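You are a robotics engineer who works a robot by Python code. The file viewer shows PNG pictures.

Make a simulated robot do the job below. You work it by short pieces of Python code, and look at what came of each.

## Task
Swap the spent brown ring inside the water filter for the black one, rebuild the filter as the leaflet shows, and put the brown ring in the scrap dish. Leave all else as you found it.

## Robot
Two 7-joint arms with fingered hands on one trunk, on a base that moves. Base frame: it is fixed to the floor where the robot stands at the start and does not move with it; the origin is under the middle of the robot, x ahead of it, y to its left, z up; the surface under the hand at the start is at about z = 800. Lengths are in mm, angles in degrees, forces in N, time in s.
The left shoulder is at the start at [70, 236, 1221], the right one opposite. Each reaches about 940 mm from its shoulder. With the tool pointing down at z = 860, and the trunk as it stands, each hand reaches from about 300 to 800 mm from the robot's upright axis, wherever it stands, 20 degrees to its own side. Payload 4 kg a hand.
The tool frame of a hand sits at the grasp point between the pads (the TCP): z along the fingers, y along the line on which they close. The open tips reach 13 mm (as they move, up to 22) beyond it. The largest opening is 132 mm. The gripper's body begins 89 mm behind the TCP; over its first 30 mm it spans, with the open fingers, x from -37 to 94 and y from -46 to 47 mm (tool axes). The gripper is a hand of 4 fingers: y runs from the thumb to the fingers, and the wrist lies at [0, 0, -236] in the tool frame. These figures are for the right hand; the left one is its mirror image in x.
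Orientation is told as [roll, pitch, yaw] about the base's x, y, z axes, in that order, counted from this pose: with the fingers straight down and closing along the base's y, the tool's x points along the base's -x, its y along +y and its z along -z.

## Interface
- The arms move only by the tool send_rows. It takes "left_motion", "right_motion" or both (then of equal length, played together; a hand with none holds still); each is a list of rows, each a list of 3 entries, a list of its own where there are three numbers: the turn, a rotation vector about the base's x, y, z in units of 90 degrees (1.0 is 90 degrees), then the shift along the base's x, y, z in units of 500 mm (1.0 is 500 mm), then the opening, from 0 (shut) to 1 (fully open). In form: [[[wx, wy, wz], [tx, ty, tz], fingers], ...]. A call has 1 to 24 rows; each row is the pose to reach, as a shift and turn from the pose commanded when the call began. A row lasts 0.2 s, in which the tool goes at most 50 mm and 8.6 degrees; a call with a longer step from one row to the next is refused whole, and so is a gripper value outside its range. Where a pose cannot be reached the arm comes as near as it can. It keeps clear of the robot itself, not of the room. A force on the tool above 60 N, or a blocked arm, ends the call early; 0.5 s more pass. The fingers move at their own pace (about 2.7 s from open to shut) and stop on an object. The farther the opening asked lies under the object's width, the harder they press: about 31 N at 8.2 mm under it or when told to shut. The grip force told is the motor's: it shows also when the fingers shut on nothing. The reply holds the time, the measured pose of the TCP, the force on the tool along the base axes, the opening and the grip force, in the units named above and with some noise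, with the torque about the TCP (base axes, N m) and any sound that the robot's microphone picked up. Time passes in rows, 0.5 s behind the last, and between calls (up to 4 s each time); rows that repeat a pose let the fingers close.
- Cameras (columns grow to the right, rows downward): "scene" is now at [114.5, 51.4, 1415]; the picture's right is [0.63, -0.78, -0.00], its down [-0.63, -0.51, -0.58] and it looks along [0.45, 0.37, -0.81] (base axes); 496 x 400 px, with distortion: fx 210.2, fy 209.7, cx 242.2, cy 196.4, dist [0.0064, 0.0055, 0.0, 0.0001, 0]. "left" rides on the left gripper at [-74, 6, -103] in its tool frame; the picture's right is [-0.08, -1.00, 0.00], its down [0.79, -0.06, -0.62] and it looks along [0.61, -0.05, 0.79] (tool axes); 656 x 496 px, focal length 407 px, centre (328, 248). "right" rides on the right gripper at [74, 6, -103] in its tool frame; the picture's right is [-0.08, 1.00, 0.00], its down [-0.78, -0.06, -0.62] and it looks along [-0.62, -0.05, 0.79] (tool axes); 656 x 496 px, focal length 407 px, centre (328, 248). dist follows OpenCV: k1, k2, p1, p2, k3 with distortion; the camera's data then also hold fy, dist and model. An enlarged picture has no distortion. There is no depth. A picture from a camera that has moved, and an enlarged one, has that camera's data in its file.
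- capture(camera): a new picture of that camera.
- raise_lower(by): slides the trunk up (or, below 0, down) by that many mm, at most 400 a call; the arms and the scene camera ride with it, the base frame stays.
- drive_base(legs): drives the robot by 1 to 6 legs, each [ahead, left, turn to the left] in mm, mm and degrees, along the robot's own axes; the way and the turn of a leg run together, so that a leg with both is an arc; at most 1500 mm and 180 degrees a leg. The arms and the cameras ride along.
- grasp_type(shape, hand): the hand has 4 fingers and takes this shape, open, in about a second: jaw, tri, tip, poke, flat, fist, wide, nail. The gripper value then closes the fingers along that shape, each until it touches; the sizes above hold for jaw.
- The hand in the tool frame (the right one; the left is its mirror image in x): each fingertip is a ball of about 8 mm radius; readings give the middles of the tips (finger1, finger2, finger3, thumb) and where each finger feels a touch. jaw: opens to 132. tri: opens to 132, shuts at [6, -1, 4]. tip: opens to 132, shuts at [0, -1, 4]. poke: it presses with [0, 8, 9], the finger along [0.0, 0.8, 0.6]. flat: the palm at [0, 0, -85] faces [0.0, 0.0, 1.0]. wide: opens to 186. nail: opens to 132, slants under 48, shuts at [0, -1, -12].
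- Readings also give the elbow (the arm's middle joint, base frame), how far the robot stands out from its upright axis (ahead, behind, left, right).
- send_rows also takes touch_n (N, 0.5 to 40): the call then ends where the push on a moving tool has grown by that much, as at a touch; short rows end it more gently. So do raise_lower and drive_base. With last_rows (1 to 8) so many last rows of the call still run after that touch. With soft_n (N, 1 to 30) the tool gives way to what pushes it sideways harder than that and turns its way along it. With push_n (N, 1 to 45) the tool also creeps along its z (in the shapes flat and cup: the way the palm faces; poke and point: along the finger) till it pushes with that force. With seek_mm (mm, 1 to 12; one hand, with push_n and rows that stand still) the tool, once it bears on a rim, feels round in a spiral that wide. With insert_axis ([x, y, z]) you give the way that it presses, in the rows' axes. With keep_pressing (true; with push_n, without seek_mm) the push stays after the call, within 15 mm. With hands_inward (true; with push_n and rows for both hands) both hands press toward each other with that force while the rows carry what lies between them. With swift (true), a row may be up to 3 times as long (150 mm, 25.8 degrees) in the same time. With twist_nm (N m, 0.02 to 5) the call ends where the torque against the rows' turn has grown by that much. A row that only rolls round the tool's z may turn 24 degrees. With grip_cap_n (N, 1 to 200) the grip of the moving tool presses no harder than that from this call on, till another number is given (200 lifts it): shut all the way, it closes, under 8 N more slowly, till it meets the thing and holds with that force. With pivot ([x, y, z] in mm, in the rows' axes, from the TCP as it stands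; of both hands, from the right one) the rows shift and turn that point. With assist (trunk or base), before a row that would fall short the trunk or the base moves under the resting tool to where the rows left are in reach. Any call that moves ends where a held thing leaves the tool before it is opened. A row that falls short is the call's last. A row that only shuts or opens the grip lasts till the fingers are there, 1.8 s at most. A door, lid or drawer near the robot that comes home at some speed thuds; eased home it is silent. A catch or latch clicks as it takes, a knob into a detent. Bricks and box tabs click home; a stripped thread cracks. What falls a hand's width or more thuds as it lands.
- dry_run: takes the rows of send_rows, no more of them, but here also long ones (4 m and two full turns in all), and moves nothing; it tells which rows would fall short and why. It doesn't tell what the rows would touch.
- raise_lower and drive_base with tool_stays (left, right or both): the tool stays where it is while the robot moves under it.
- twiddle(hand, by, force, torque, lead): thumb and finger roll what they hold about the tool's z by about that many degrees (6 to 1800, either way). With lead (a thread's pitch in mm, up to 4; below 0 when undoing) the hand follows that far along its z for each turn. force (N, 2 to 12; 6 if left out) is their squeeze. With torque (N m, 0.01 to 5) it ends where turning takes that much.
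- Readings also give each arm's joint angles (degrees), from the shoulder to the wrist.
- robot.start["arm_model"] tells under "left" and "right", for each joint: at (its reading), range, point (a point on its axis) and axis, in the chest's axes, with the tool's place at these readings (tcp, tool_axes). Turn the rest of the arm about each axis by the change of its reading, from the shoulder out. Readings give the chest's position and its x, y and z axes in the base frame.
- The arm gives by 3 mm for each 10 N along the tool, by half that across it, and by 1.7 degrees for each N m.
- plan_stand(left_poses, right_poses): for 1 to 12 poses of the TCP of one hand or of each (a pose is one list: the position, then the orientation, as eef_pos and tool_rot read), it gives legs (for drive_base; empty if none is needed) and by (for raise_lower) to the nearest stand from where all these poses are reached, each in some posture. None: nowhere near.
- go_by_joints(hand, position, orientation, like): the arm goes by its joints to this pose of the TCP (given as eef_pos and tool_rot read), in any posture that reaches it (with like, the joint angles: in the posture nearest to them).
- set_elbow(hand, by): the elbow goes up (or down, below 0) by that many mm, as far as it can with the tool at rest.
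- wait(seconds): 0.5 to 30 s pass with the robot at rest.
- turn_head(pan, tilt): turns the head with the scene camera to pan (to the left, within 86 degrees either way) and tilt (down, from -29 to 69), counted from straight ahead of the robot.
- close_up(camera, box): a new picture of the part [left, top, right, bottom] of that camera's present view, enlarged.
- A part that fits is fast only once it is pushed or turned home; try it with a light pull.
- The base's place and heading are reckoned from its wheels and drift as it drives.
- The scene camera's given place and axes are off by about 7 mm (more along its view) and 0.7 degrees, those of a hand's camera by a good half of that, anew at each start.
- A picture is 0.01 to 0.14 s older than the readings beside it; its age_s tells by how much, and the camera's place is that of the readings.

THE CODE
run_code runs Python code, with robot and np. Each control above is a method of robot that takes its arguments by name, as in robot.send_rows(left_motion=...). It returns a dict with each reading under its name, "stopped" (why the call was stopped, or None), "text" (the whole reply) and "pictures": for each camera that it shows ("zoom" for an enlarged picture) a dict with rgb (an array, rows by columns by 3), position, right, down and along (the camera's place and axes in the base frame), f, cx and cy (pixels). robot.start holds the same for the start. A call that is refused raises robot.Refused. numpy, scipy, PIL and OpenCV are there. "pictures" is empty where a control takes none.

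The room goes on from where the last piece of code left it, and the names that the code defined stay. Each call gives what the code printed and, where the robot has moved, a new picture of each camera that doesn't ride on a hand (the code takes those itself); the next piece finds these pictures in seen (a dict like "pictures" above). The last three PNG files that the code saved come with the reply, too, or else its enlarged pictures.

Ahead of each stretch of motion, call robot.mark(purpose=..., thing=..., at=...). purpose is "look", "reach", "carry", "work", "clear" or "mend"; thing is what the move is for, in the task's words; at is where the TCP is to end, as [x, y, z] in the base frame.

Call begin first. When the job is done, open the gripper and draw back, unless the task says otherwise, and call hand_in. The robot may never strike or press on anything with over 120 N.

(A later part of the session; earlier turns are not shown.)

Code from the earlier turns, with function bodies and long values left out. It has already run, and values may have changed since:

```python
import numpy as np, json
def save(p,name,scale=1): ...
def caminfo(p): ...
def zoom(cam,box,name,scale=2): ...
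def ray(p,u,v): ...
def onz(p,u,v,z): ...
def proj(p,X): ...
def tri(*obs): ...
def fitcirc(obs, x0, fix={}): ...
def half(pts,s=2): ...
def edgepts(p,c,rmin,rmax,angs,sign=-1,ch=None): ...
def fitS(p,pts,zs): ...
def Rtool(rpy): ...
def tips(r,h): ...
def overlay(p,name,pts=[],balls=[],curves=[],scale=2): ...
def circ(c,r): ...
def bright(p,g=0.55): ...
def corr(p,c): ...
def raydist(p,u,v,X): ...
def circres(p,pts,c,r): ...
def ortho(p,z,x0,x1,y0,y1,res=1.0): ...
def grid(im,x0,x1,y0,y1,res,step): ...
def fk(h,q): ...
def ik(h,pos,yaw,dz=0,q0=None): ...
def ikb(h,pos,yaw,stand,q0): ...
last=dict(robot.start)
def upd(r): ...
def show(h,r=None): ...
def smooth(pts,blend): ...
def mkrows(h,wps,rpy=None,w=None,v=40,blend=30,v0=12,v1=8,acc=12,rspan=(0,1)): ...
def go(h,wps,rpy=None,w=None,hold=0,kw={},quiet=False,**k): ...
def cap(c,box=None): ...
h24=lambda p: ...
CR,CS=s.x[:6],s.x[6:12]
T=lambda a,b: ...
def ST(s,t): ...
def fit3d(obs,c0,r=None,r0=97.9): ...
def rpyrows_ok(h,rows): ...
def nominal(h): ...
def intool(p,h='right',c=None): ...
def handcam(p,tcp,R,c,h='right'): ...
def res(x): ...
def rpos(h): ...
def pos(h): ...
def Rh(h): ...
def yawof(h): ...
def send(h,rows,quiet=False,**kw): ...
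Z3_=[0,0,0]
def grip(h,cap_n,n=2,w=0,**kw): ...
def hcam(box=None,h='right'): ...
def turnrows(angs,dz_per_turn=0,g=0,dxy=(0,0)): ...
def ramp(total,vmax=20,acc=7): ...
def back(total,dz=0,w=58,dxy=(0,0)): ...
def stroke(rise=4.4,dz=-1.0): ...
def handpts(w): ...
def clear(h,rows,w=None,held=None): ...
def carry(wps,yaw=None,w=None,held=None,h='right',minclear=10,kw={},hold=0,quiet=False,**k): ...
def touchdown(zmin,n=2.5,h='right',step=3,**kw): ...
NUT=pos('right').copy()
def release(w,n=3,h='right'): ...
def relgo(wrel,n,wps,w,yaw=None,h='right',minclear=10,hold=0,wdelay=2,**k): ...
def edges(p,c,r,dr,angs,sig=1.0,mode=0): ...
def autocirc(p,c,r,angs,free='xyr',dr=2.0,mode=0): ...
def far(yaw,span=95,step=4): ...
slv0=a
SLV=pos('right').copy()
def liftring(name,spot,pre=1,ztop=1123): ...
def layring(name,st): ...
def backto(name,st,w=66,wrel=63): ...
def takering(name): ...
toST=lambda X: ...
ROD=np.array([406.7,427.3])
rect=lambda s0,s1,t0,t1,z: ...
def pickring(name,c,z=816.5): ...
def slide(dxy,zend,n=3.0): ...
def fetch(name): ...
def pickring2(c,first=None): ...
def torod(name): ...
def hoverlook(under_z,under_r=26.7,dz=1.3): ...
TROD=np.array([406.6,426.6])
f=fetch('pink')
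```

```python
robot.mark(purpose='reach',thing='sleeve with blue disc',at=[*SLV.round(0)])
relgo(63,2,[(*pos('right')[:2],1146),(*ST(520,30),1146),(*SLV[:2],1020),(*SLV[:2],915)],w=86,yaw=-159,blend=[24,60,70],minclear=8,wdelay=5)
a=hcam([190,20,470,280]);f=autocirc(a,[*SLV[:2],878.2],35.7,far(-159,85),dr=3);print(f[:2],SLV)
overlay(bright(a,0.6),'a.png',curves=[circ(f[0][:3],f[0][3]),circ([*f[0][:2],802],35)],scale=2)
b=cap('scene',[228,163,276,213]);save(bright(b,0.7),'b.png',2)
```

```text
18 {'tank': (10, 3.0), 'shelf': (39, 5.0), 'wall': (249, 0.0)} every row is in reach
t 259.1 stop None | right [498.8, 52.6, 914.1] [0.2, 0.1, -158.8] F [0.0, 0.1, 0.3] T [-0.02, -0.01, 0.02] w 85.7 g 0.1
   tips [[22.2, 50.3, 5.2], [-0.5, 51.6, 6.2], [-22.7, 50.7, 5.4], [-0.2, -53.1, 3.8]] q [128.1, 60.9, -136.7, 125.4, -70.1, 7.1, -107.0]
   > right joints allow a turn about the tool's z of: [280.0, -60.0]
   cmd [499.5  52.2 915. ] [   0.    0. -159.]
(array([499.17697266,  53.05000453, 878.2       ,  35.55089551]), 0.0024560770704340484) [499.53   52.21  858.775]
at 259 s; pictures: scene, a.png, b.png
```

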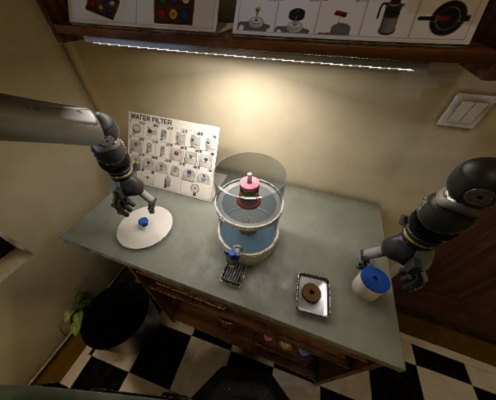

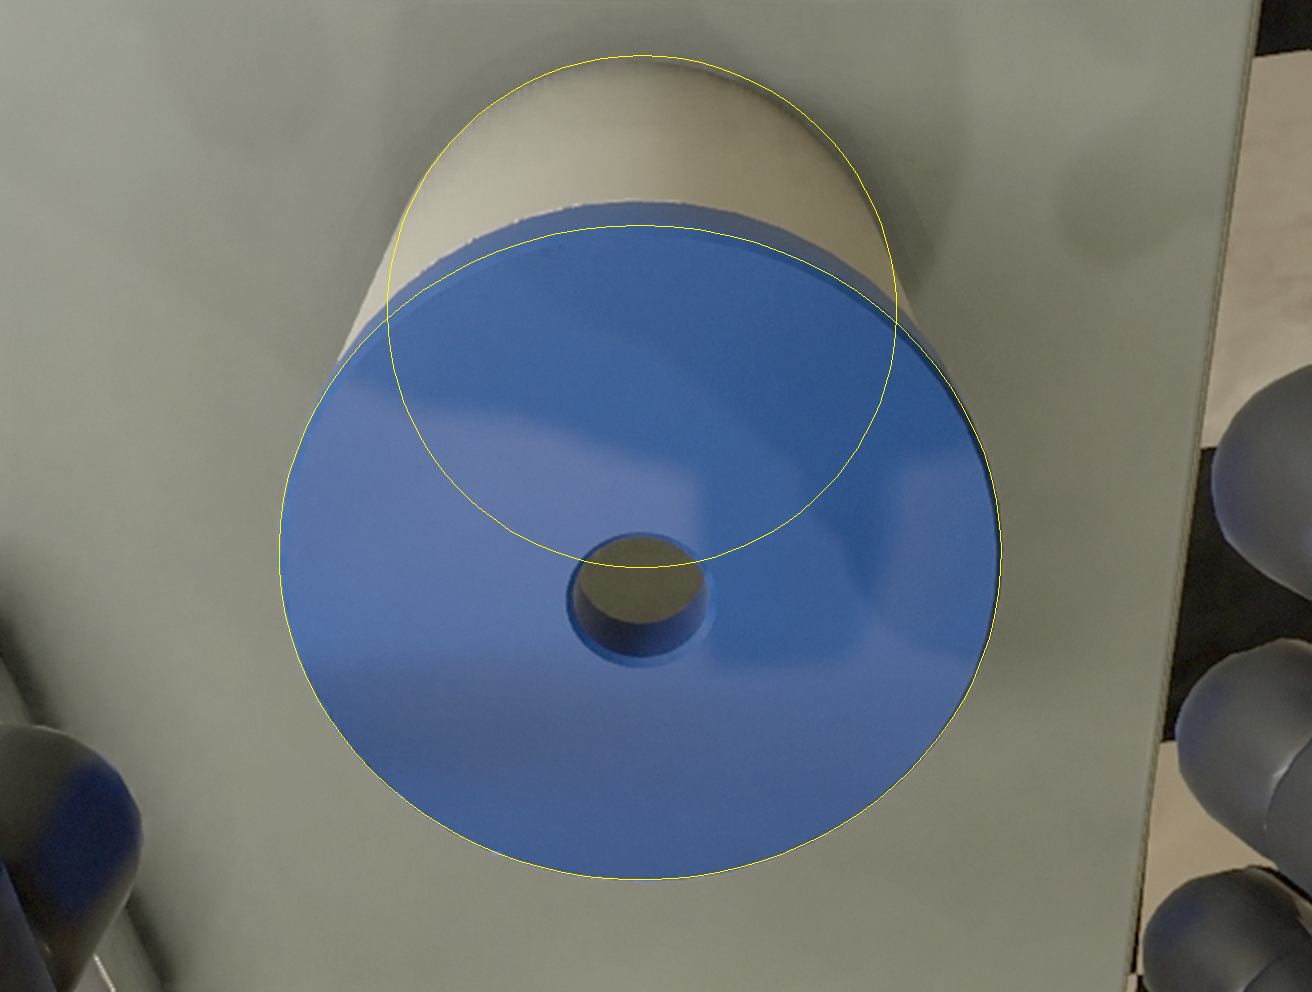

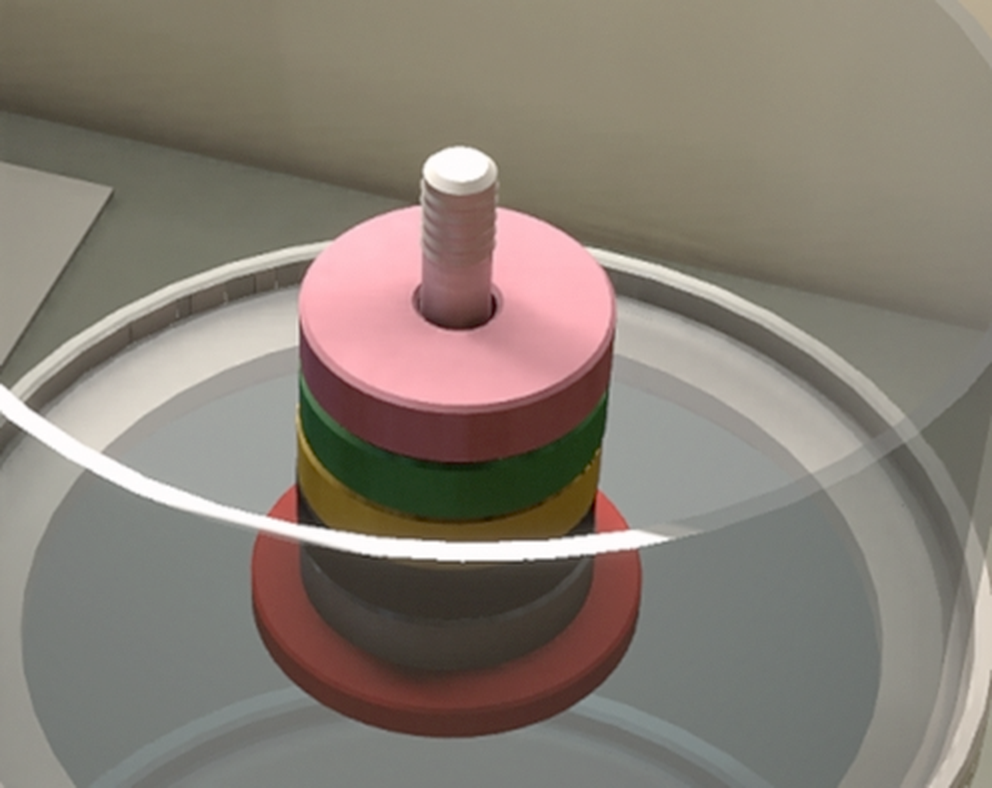

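```python
carry([(499.35,52.55,859.3)],w=84,v=20,v0=8,v1=5,quiet=True)
grip('right',15,4)
a=hcam([150,100,510,400]);save(bright(a,0.7),'c.png',1.5)
assert last['right_grip_force']>5 and 56<last['right_gripper_width']<64
robot.mark(purpose='carry',thing='sleeve with blue disc onto the rod',at=[407,427,1062])
r=carry([(*pos('right')[:2],1010),(*ST(520,40),1182),(*TROD,1182),(*TROD,1145)],held=(36,57.5),blend=[80,70,22],v=42,acc=8,v0=4,v1=6,minclear=7,hold=1)
a=hcam([150,0,510,400]);slv3=a;p=pos('right')
overlay(bright(a,0.8),'a.png',curves=[circ([*p[:2],p[2]+19],35.7),circ([*p[:2],p[2]-57.3],34.6),circ([*ROD,1004.3],35.8)])
zs8=corr(cap('scene',[222,140,280,212]),CS);save(bright(zs8,0.7),'b.png',2.4)
```

```text
5 {'tank': (204, 0.2), 'shelf': (173, 0.0), 'wall': (297, 5.0)} every row is in reach
t 262.7 stop None | right [497.4, 54.5, 858.6] [0.2, 0.1, -158.8] F [-0.1, 0.9, -1.1] T [0.0, 0.01, -0.01] w 59.0 g 14.7
   tips [[22.8, 33.6, 5.1], [0.0, 40.1, 5.2], [-23.1, 33.2, 4.6], [0.0, -40.5, 3.1]] q [113.4, 62.6, -128.6, 122.6, -69.6, -0.6, -109.0]
   > left_mean force: [-0.17, 0.01, -0.22]
   > right_mean force: [0.03, 0.03, 0.11]
   > right_touch: [[19.5, 29.3, 5.3], [1.1, 35.4, 4.9], [-20.3, 27.6, 5.3], [-1.4, -35.1, 3.0]]
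   > right joints allow a turn about the tool's z of: [280.0, -60.0]
   cmd [499.4  52.6 859.3] [   0.    0. -159.]
21 {'tank': (20, 13.8), 'shelf': (36, 18.0), 'wall': (249, 18.0)} every row is in reach
t 267.8 stop None | right [407.3, 426.7, 1144.1] [-0.1, 0.2, -159.0] F [-0.1, -0.3, -1.7] T [0.02, 0.0, 0.0] w 58.8 g 14.2
   tips [[22.8, 33.6, 5.1], [0.0, 40.1, 5.2], [-23.1, 33.2, 4.6], [0.0, -40.5, 3.1]] q [136.3, -5.6, -124.9, 70.6, -69.9, 55.7, -93.7]
   > right_touch: [[19.3, 30.2, 4.8], [0.9, 35.5, 5.1], [-19.8, 28.5, 4.9], [-1.2, -35.5, 2.2]]
   > right joints allow a turn about the tool's z of: [270.0, -110.0]
   cmd [ 406.6  426.6 1145. ] [   0.    0. -159.]
at 268 s; pictures: scene, c.png, a.png, b.png
```

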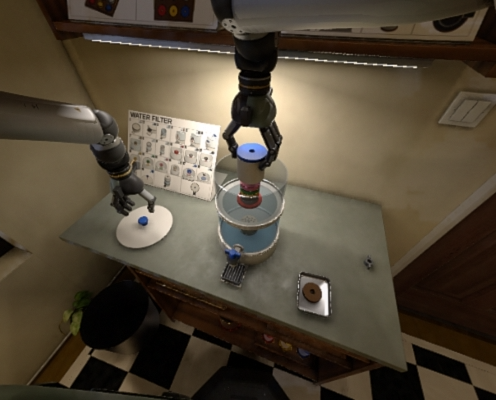

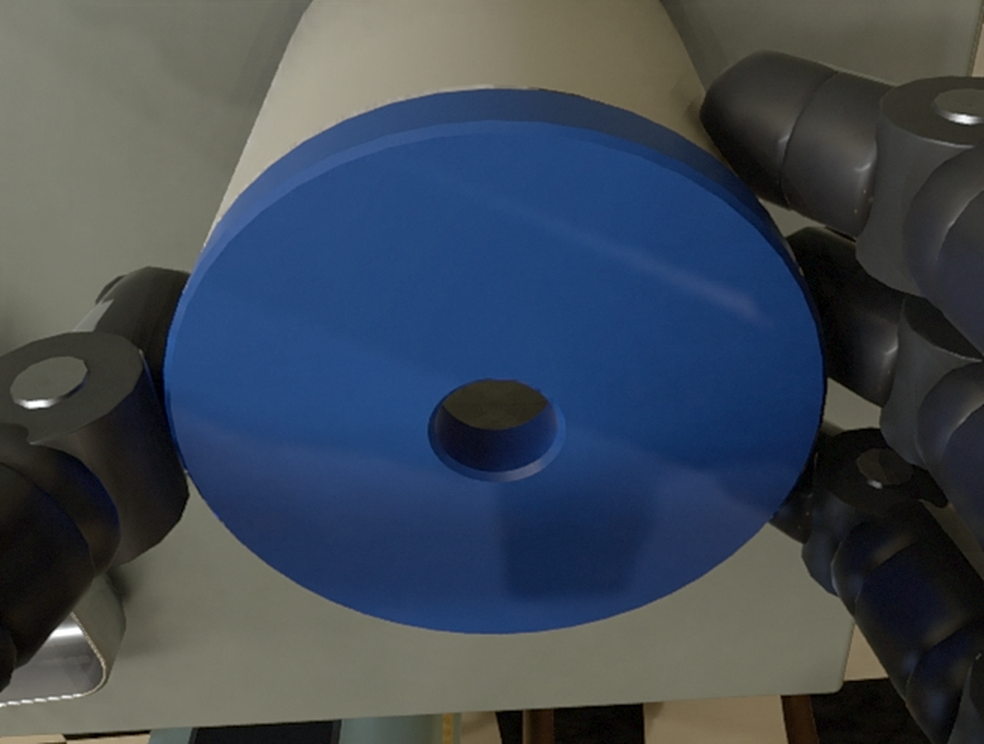

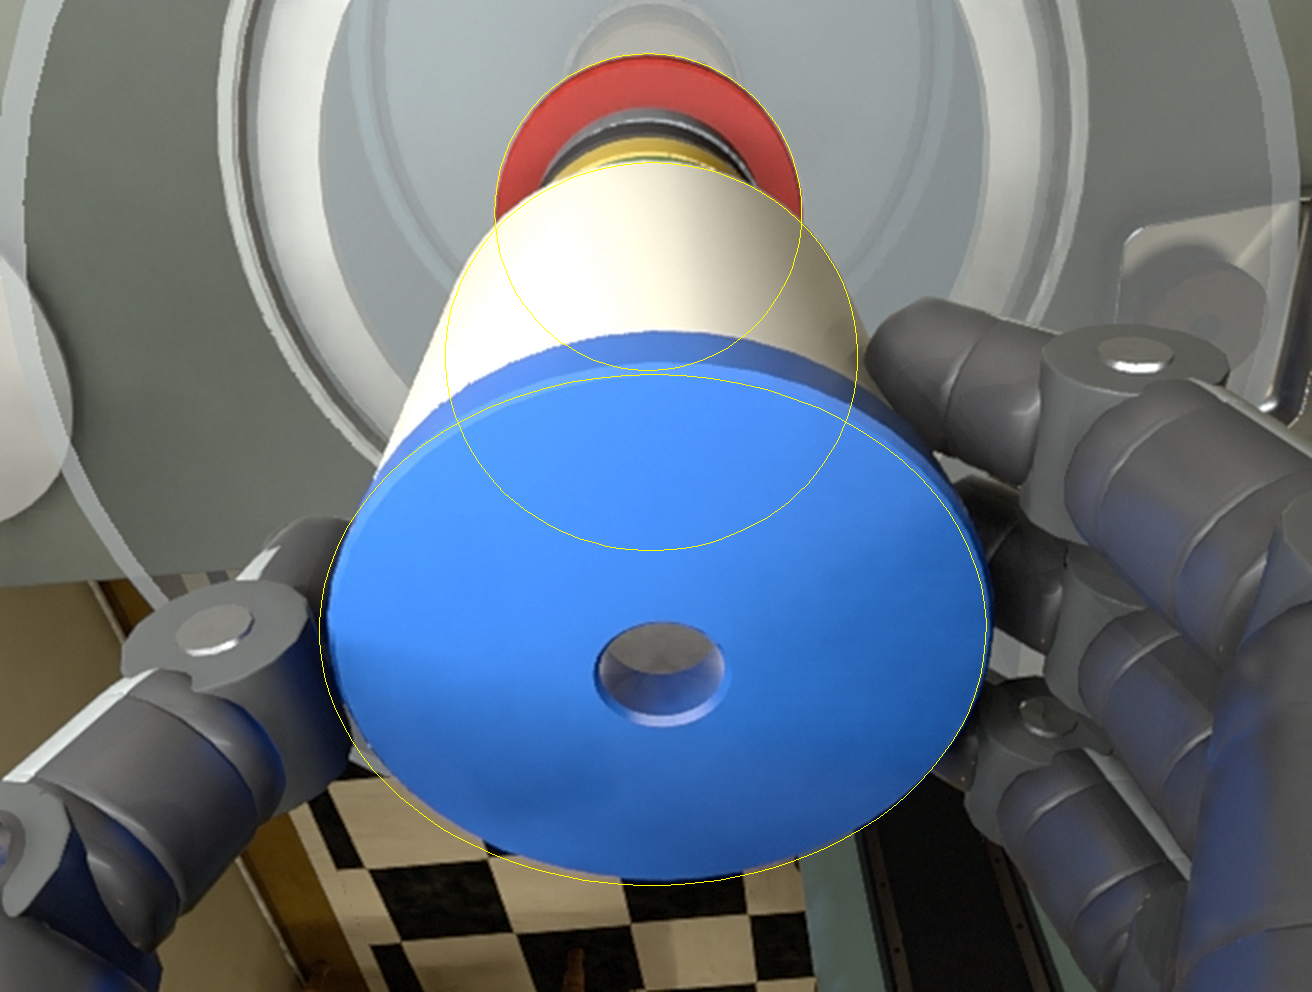

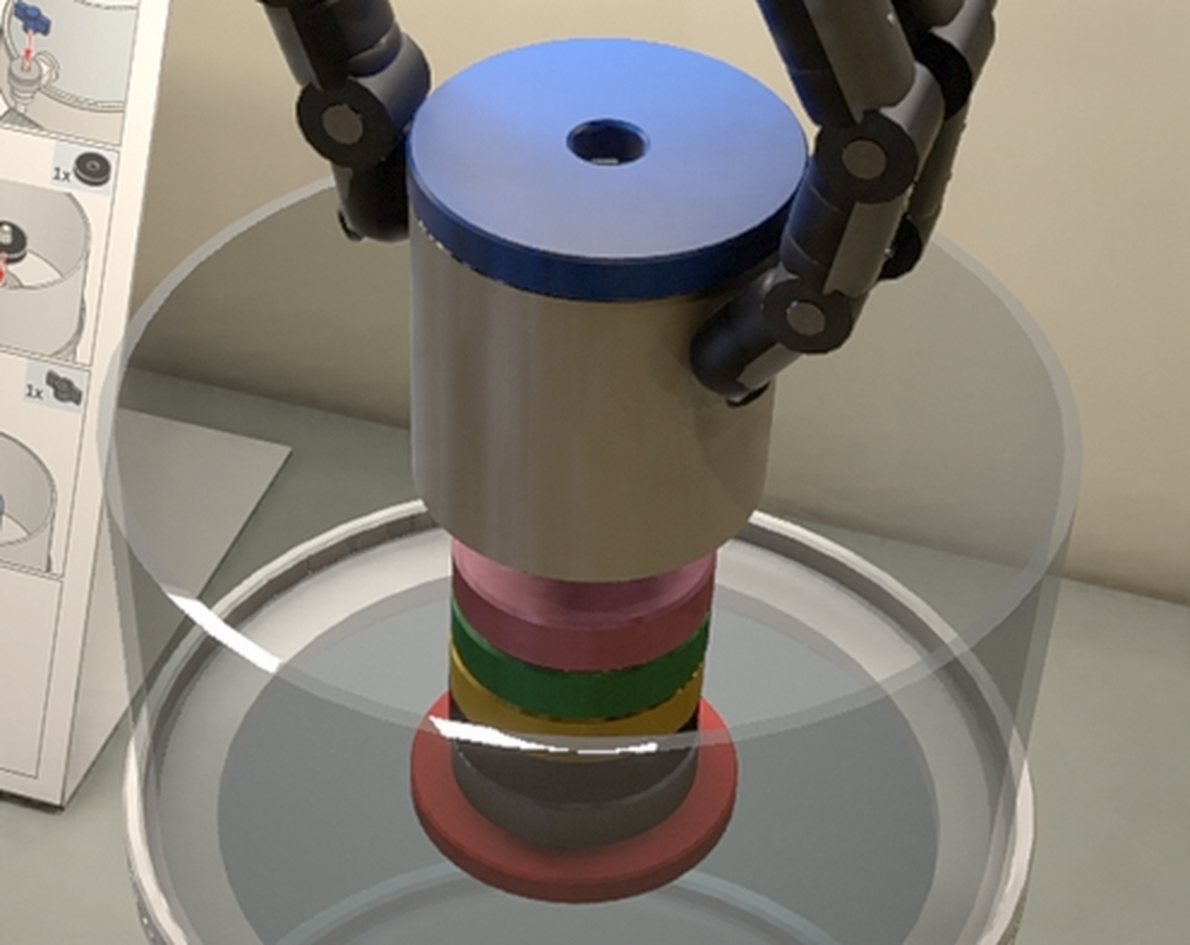

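```python
p=pos('right')
az=hcam([210,0,440,130])
fd=autocirc(az,[*ROD,1004.3],35.8,np.r_[far(21,85,3)],free='xyr',dr=2.5);print('red',fd[:2])
fd2=autocirc(az,[*ROD,1004.3],35.8,np.r_[far(21,85,3)],free='xy',dr=2.5);print('red',fd2[:2])
fb=autocirc(az,[*p[:2],p[2]-57.3],34.6,np.r_[far(21,55,3)],free='xy',dr=2);print('sleeve foot',fb[:2])
overlay(bright(az,0.9),'a.png',curves=[circ(fd[0][:3],fd[0][3]),circ(fb[0][:3],34.6)],scale=1.6)
ft=autocirc(slv3,[p[0]+1,p[1]-.5,p[2]+18.5],35.6,np.r_[far(-159,70,3),far(21,60,3)],free='xyz',dr=1.5);print('disc',ft[:2])
ft2=autocirc(slv3,ft[0][:3],35.6,np.r_[far(-159,70,3),far(21,60,3)],free='xyr',dr=0.8);print('disc',ft2[:2])
# same fit when the disc was on the rod
f0=autocirc(slv0,[406.6,427.8,1082],35.6,np.r_[far(-159,70,3),far(21,60,3)],free='xyz',dr=1.5);print('disc on rod, rel tcp',f0[0][:3]-[406.6,427.3,1063],f0[1])
print('now rel tcp',ft[0][:3]-p)
overlay(bright(slv3,0.9),'b.png',curves=[circ(ft[0][:3],35.6),circ(ft[0][:3]+[0,0,.7],7.4)],scale=1.6)
for n,pts,z,r_ in[('disc',[(408,165),(809,160),(610,38),(610,262),(470,226),(750,224)],1163.5,35.6),('foot',[(413,475),(440,530),(510,570),(590,582),(680,567),(745,525)],1087.7,34.6),('pink',[(453,560),(490,610),(585,630),(670,612),(716,560)],1070.3,26.7),('red',[(412,775),(738,775),(460,855),(575,885),(690,855)],1004.3,35.8)]:
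    print(n,fitcirc([(zs8,h24(pts))],[*ROD,z,r_],{'z':z}))
```

```text
red (array([ 406.99358081,  427.21534216, 1004.3       ,   35.29831315]), 0.05117997435446142)
red (array([ 406.42971375,  427.07249549, 1004.3       ,   35.8       ]), 0.10172439655833898)
sleeve foot (array([ 406.87921399,  426.98036606, 1087.7       ,   34.6       ]), 0.09963670952767956)
disc (array([ 408.01375645,  426.04077424, 1163.8154349 ,   35.6       ]), 0.08891216101933352)
disc (array([ 408.01430198,  426.03819684, 1163.8154349 ,   35.59729687]), 0.060962334542750796)
disc on rod, rel tcp [ 0.31584976  0.79693921 19.10097069] 0.04970179536660524
now rel tcp [ 1.41375645 -0.55922576 18.8154349 ]
disc (array([ 404.2,  425.1, 1163.5,   35.7]), 0.34)
foot (array([ 405.6,  427.5, 1087.7,   34.8]), 0.09)
pink (array([ 403.3,  426.4, 1070.3,   27.1]), 0.27)
red (array([ 404.6,  427.4, 1004.3,   35.8]), 0.21)
at 268 s; pictures: a.png, b.png
```

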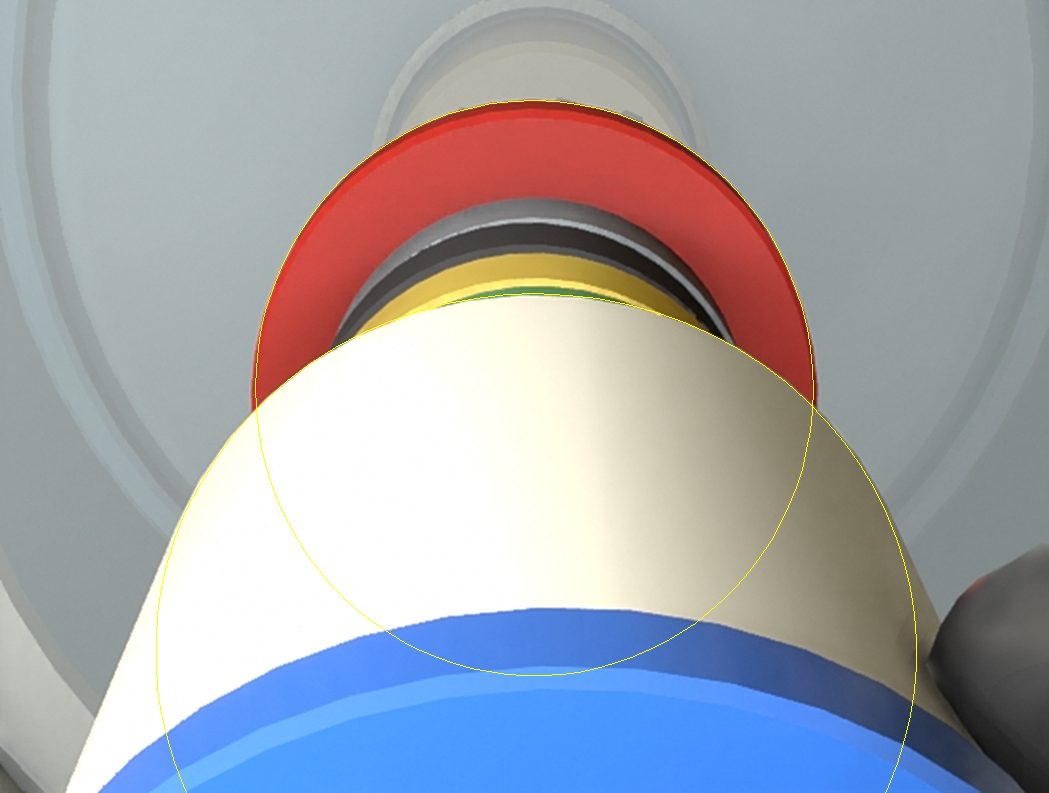

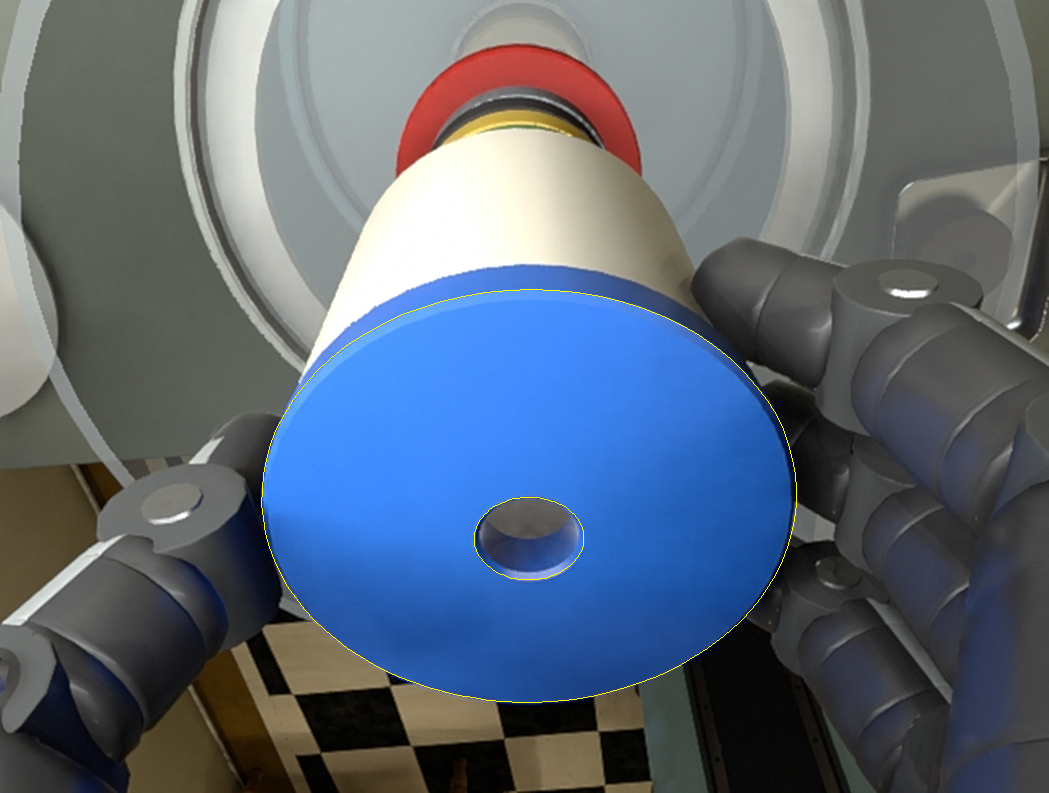

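```python
L=pos('right')[2]-1095;ds=np.linspace(0,L,12)[1:]
rows=[[Z3_,[np.interp(d,[0,5,22,L],[0,-0.3,-0.3,-1.0])/500,np.interp(d,[0,5,22,L],[0,0.25,0.25,0.9])/500,-d/500],0] for d in ds]
r=send('right',rows+[rows[-1]],touch_n=3)
p=pos('right');a=hcam([150,0,510,400]);az=hcam([190,0,460,200])
fd=autocirc(az,[*ROD,1004.3],35.8,np.r_[far(21,85,3)],free='xy',dr=2.5);print('red',fd[:2])
ft=autocirc(a,[p[0]+1.4,p[1]-.5,p[2]+18.8],35.6,np.r_[far(-159,70,3),far(21,60,3)],free='xyz',dr=1.2);print('disc',ft[:2],ft[0][:3]-p)
overlay(bright(a,0.9),'a.png',curves=[circ(fd[0][:3],35.8),circ(ft[0][:3],35.6)],scale=1.6)
b=corr(cap('scene',[222,145,280,212]),CS);save(bright(b,0.7),'b.png',2.4)
```

```text
t 270.4 stop None | right [404.8, 427.6, 1094.2] [0.0, 0.1, -159.0] F [0.2, 0.1, -1.5] T [0.01, 0.0, -0.02] w 58.7 g 15.1
   tips [[22.8, 33.6, 5.1], [0.0, 40.1, 5.2], [-23.1, 33.2, 4.6], [0.0, -40.5, 3.1]] q [131.3, -3.2, -122.4, 75.5, -67.2, 48.1, -88.8]
   > right_touch: [[18.7, 29.4, 4.8], [1.4, 34.7, 5.6], [-20.3, 28.1, 5.2], [-1.5, -34.4, 2.8]]
   > right joints allow a turn about the tool's z of: [270.0, -110.0]
   cmd [ 405.6  427.5 1095. ] [   0.    0. -159.]
red (array([ 407.15165187,  427.59609207, 1004.3       ,   35.8       ]), 0.1633425793042491)
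disc (array([ 406.95997412,  427.02852687, 1113.74268864,   35.6       ]), 0.10346357499896186) [ 1.35997412 -0.47147313 18.74268864]
at 270 s; pictures: scene, a.png, b.png
```

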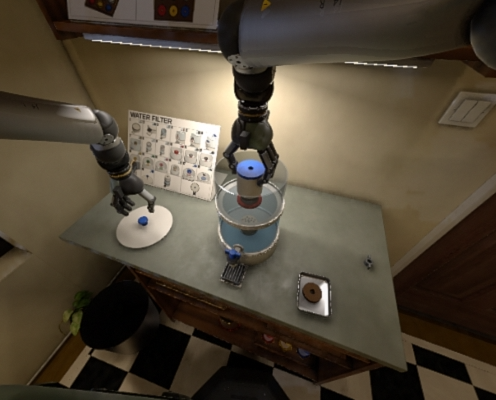

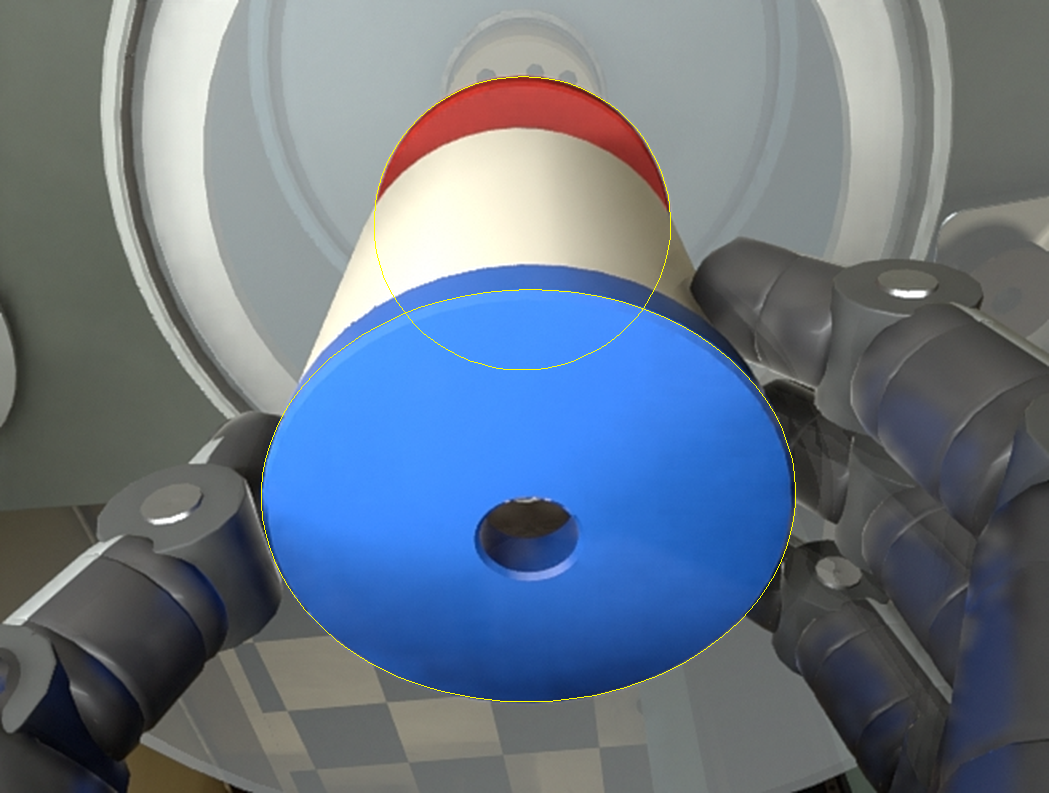

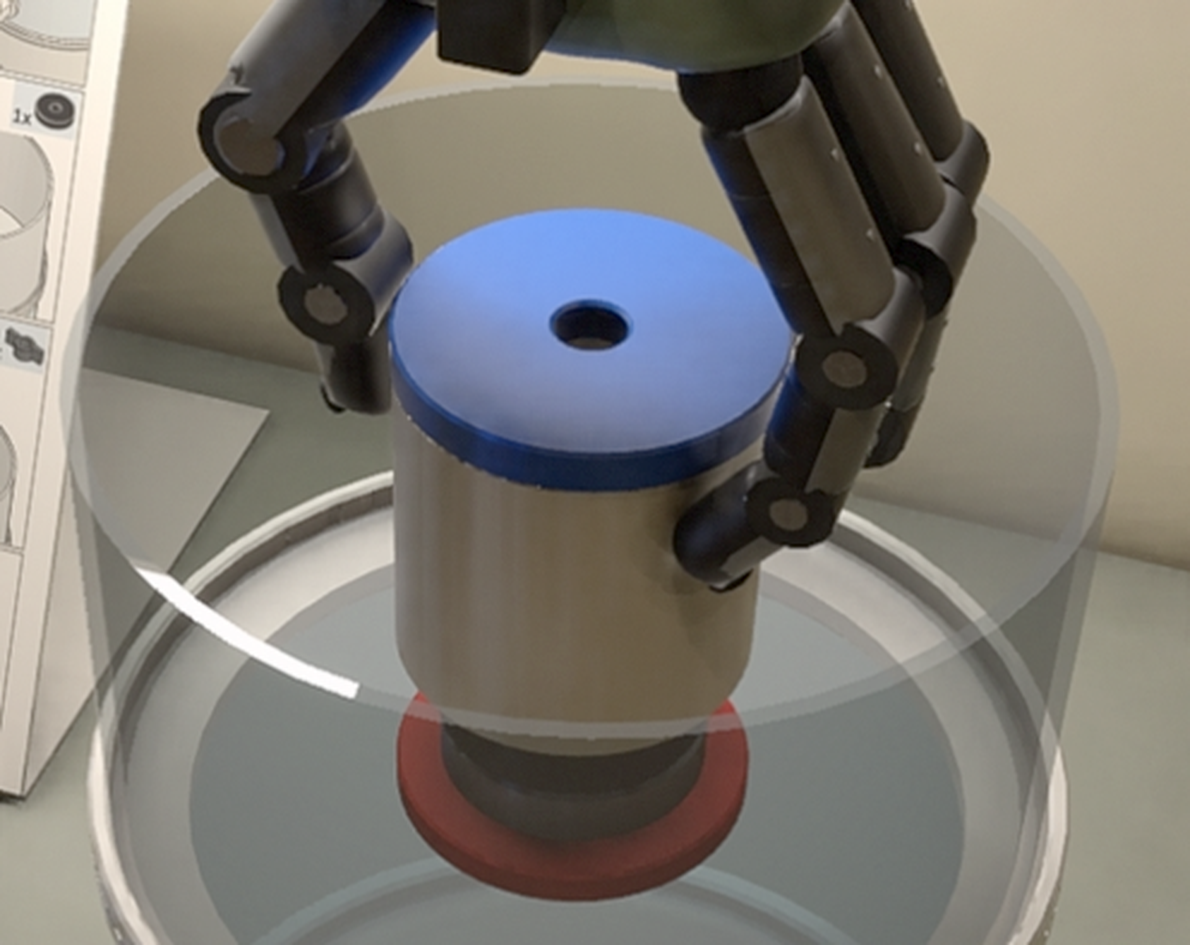

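```python
rows=[[Z3_,[0.1/500,0.4/500,-d/500],0] for d in(2,4.5,7,9.5,12,15)]
r=send('right',rows,touch_n=3)
p=pos('right');a=hcam([150,100,510,400])
ft=autocirc(a,[p[0]+1.4,p[1]-.5,p[2]+18.8],35.6,np.r_[far(-159,70,3),far(21,60,3)],free='xyz',dr=1.2);print('disc',ft[:2],ft[0][:3]-p)
overlay(bright(a,0.9),'a.png',curves=[circ(ft[0][:3],35.6)],scale=1.4)
b=corr(cap('scene',[222,150,280,212]),CS);save(bright(b,0.7),'b.png',2)
```

```text
t 272.0 stop None | right [405.2, 428.5, 1079.0] [0.0, 0.1, -159.0] F [0.2, -0.2, -2.7] T [-0.02, 0.02, -0.02] w 58.7 g 15.2
   tips [[22.8, 33.6, 5.1], [0.0, 40.1, 5.2], [-23.1, 33.2, 4.6], [0.0, -40.5, 3.1]] q [129.8, -2.8, -122.1, 76.5, -66.4, 46.1, -87.7]
   > right_touch: [[18.5, 29.6, 4.8], [0.9, 34.5, 4.7], [-19.5, 27.4, 5.1], [-1.5, -35.4, 2.7]]
   > right joints allow a turn about the tool's z of: [270.0, -110.0]
   cmd [ 405.7  427.9 1080. ] [   0.    0. -159.]
disc (array([ 407.49476586,  427.51691165, 1098.80016708,   35.6       ]), 0.09051436691203207) [ 1.79476586 -0.38308835 18.80016708]
at 272 s; pictures: scene, a.png, b.png
```

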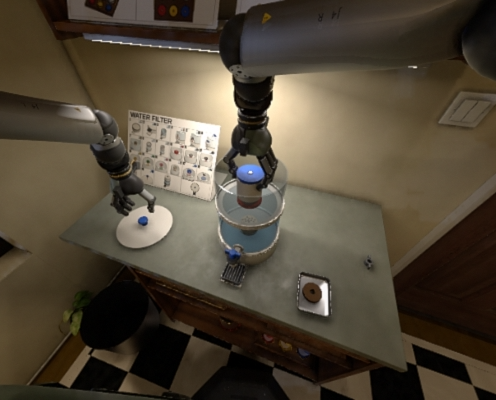

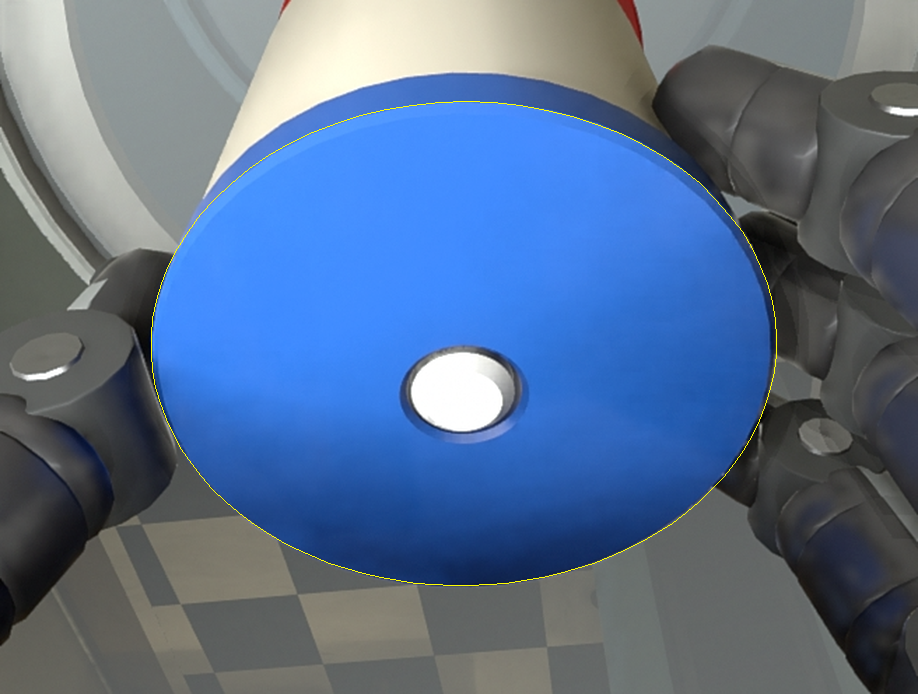

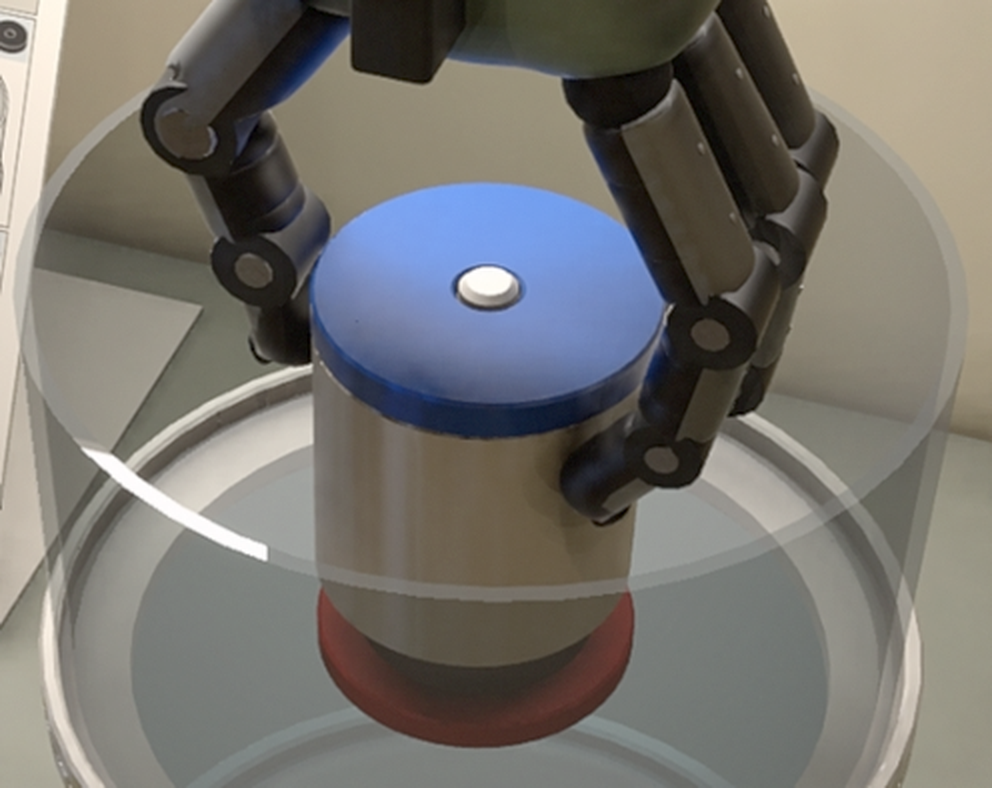

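```python
rows=[[Z3_,[min(d/9,1)*0.9/500,min(d/9,1)*-0.4/500,-d/500],0] for d in(3,7,11,14,17,19.5,22,24)]
r=send('right',rows,touch_n=4)
p=pos('right');a=hcam([150,0,510,400])
overlay(bright(a,0.9),'a.png',scale=1.4)
b=corr(cap('scene',[222,160,280,215]),CS);save(bright(b,0.7),'b.png',2)
```

```text
t 274.0 stop stopped in row 8 (right hand): the force on the tool changed by as much as was asked; the commanded pose now lies on the row's line, as far along as the tool got | right [406.0, 427.5, 1062.3] [0.0, 0.1, -159.0] F [0.0, 0.2, -0.9] T [-0.04, -0.03, -0.02] w 58.7 g 14.8
   tips [[22.8, 33.6, 5.1], [0.0, 40.1, 5.2], [-22.5, 31.8, 4.7], [0.0, -40.5, 3.1]] q [128.1, -2.4, -122.2, 77.4, -65.5, 44.0, -86.8]
   > right_touch: [[19.0, 29.5, 4.6], [0.7, 34.9, 5.0], [-20.5, 27.6, 4.4], [-1.0, -34.9, 3.0]]
   > right joints allow a turn about the tool's z of: [260.0, -110.0]
   > stopped in row 8 (right hand): the force on the tool changed by as much as was asked; the commanded pose now lies on the row's line, as far along as the tool got
   cmd [ 406.6  427.5 1062.3] [   0.    0. -159.]
at 274 s; pictures: scene, a.png, b.png
```

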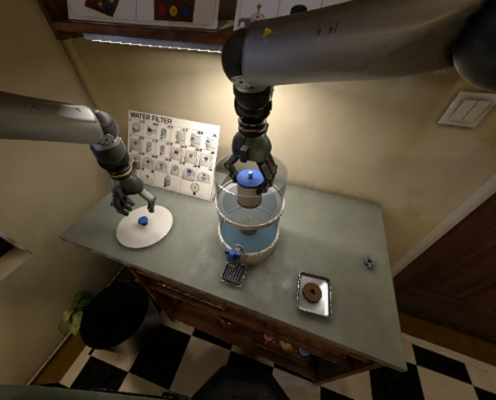

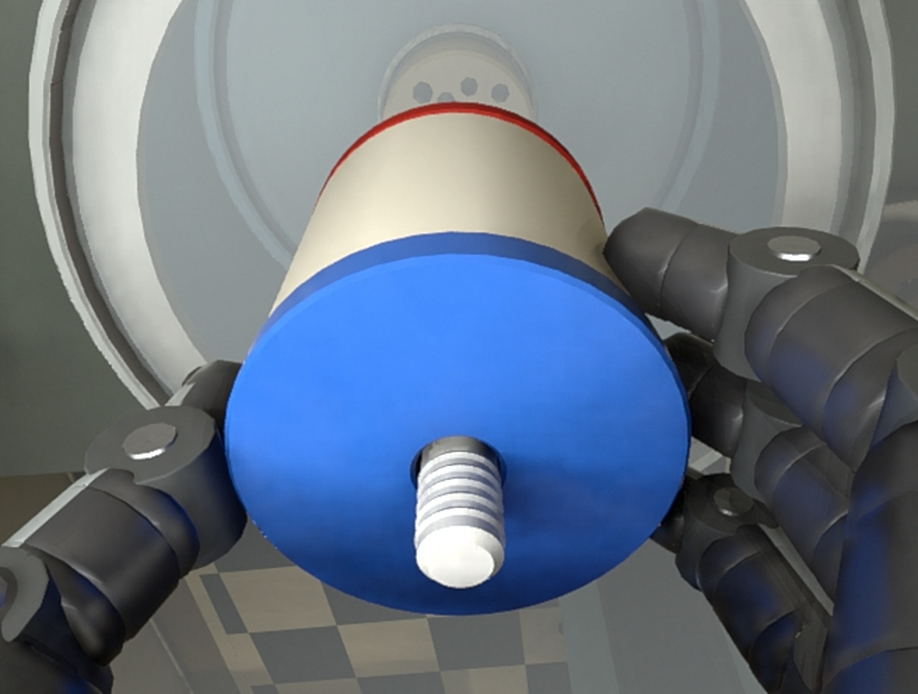

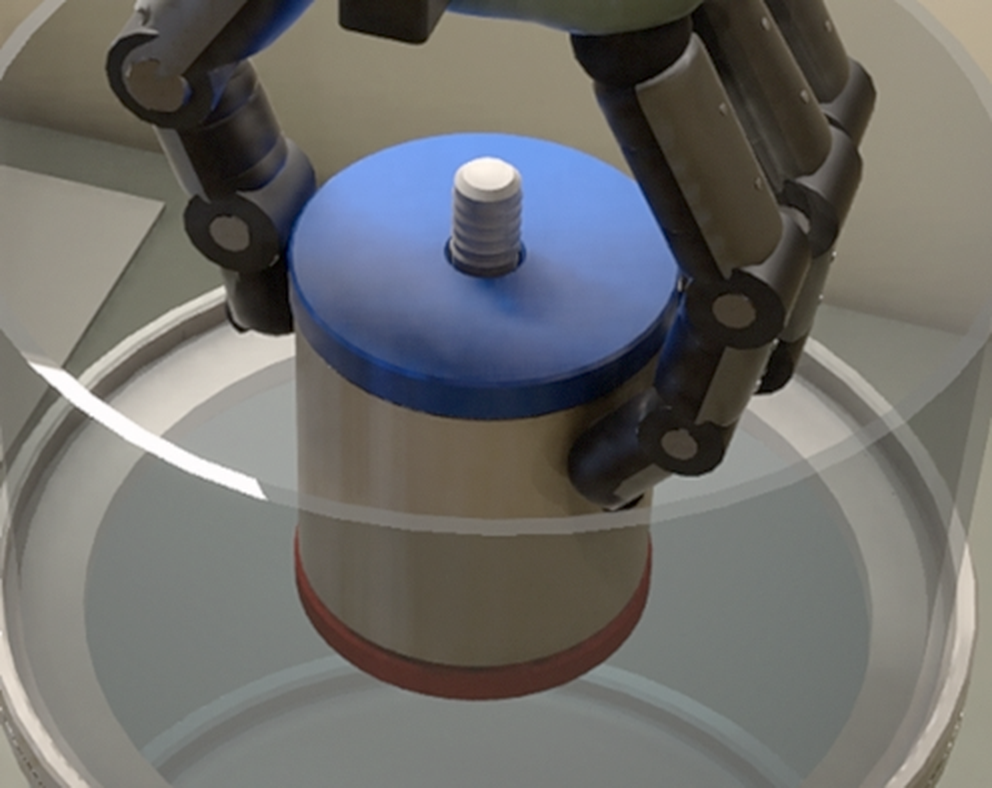

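```python
robot.mark(purpose='reach',thing='wing nut',at=[*NUT.round(0)])
mv=mkrows('right',[(*pos('right')[:2],1146),(*ST(540,30),1146),(*NUT[:2],980),(*NUT[:2],846)],None,44,v=46,blend=[22,60,70],v0=12,v1=10,acc=14)
for q in mv[:4]: q[2]=82/132
rows=release(82,2)+mv;print(len(rows),clear('right',rows,w=82),robot.dry_run(right_motion=rows)['text'].split('\n')[0])
send('right',rows)
a=hcam([220,70,430,280]);overlay(bright(a,0.55),'a.png',curves=[circ([*NUT[:2],816.5],11.7)],scale=2);zn5=a
b=cap('scene',[228,158,274,196]);save(bright(b,0.7),'b.png',2)
```

```text
20 {'tank': (9, 0.0), 'shelf': (32, 9.5), 'wall': (212, 20.0)} every row is in reach
t 280.1 stop None | right [580.9, 71.6, 845.0] [-0.1, 0.1, -159.0] F [-0.4, -0.1, -0.8] T [-0.02, -0.01, 0.01] w 44.4 g 0.0
   tips [[22.3, 30.0, 5.0], [0.4, 29.8, 4.8], [-23.2, 30.5, 5.9], [-0.2, -31.5, 2.5]] q [109.5, 56.4, -127.9, 103.6, -66.5, 5.3, -120.5]
   > right joints allow a turn about the tool's z of: [290.0, -50.0]
   cmd [582.5  73.3 846. ] [   0.    0. -159.]
at 280 s; pictures: scene, a.png, b.png
```

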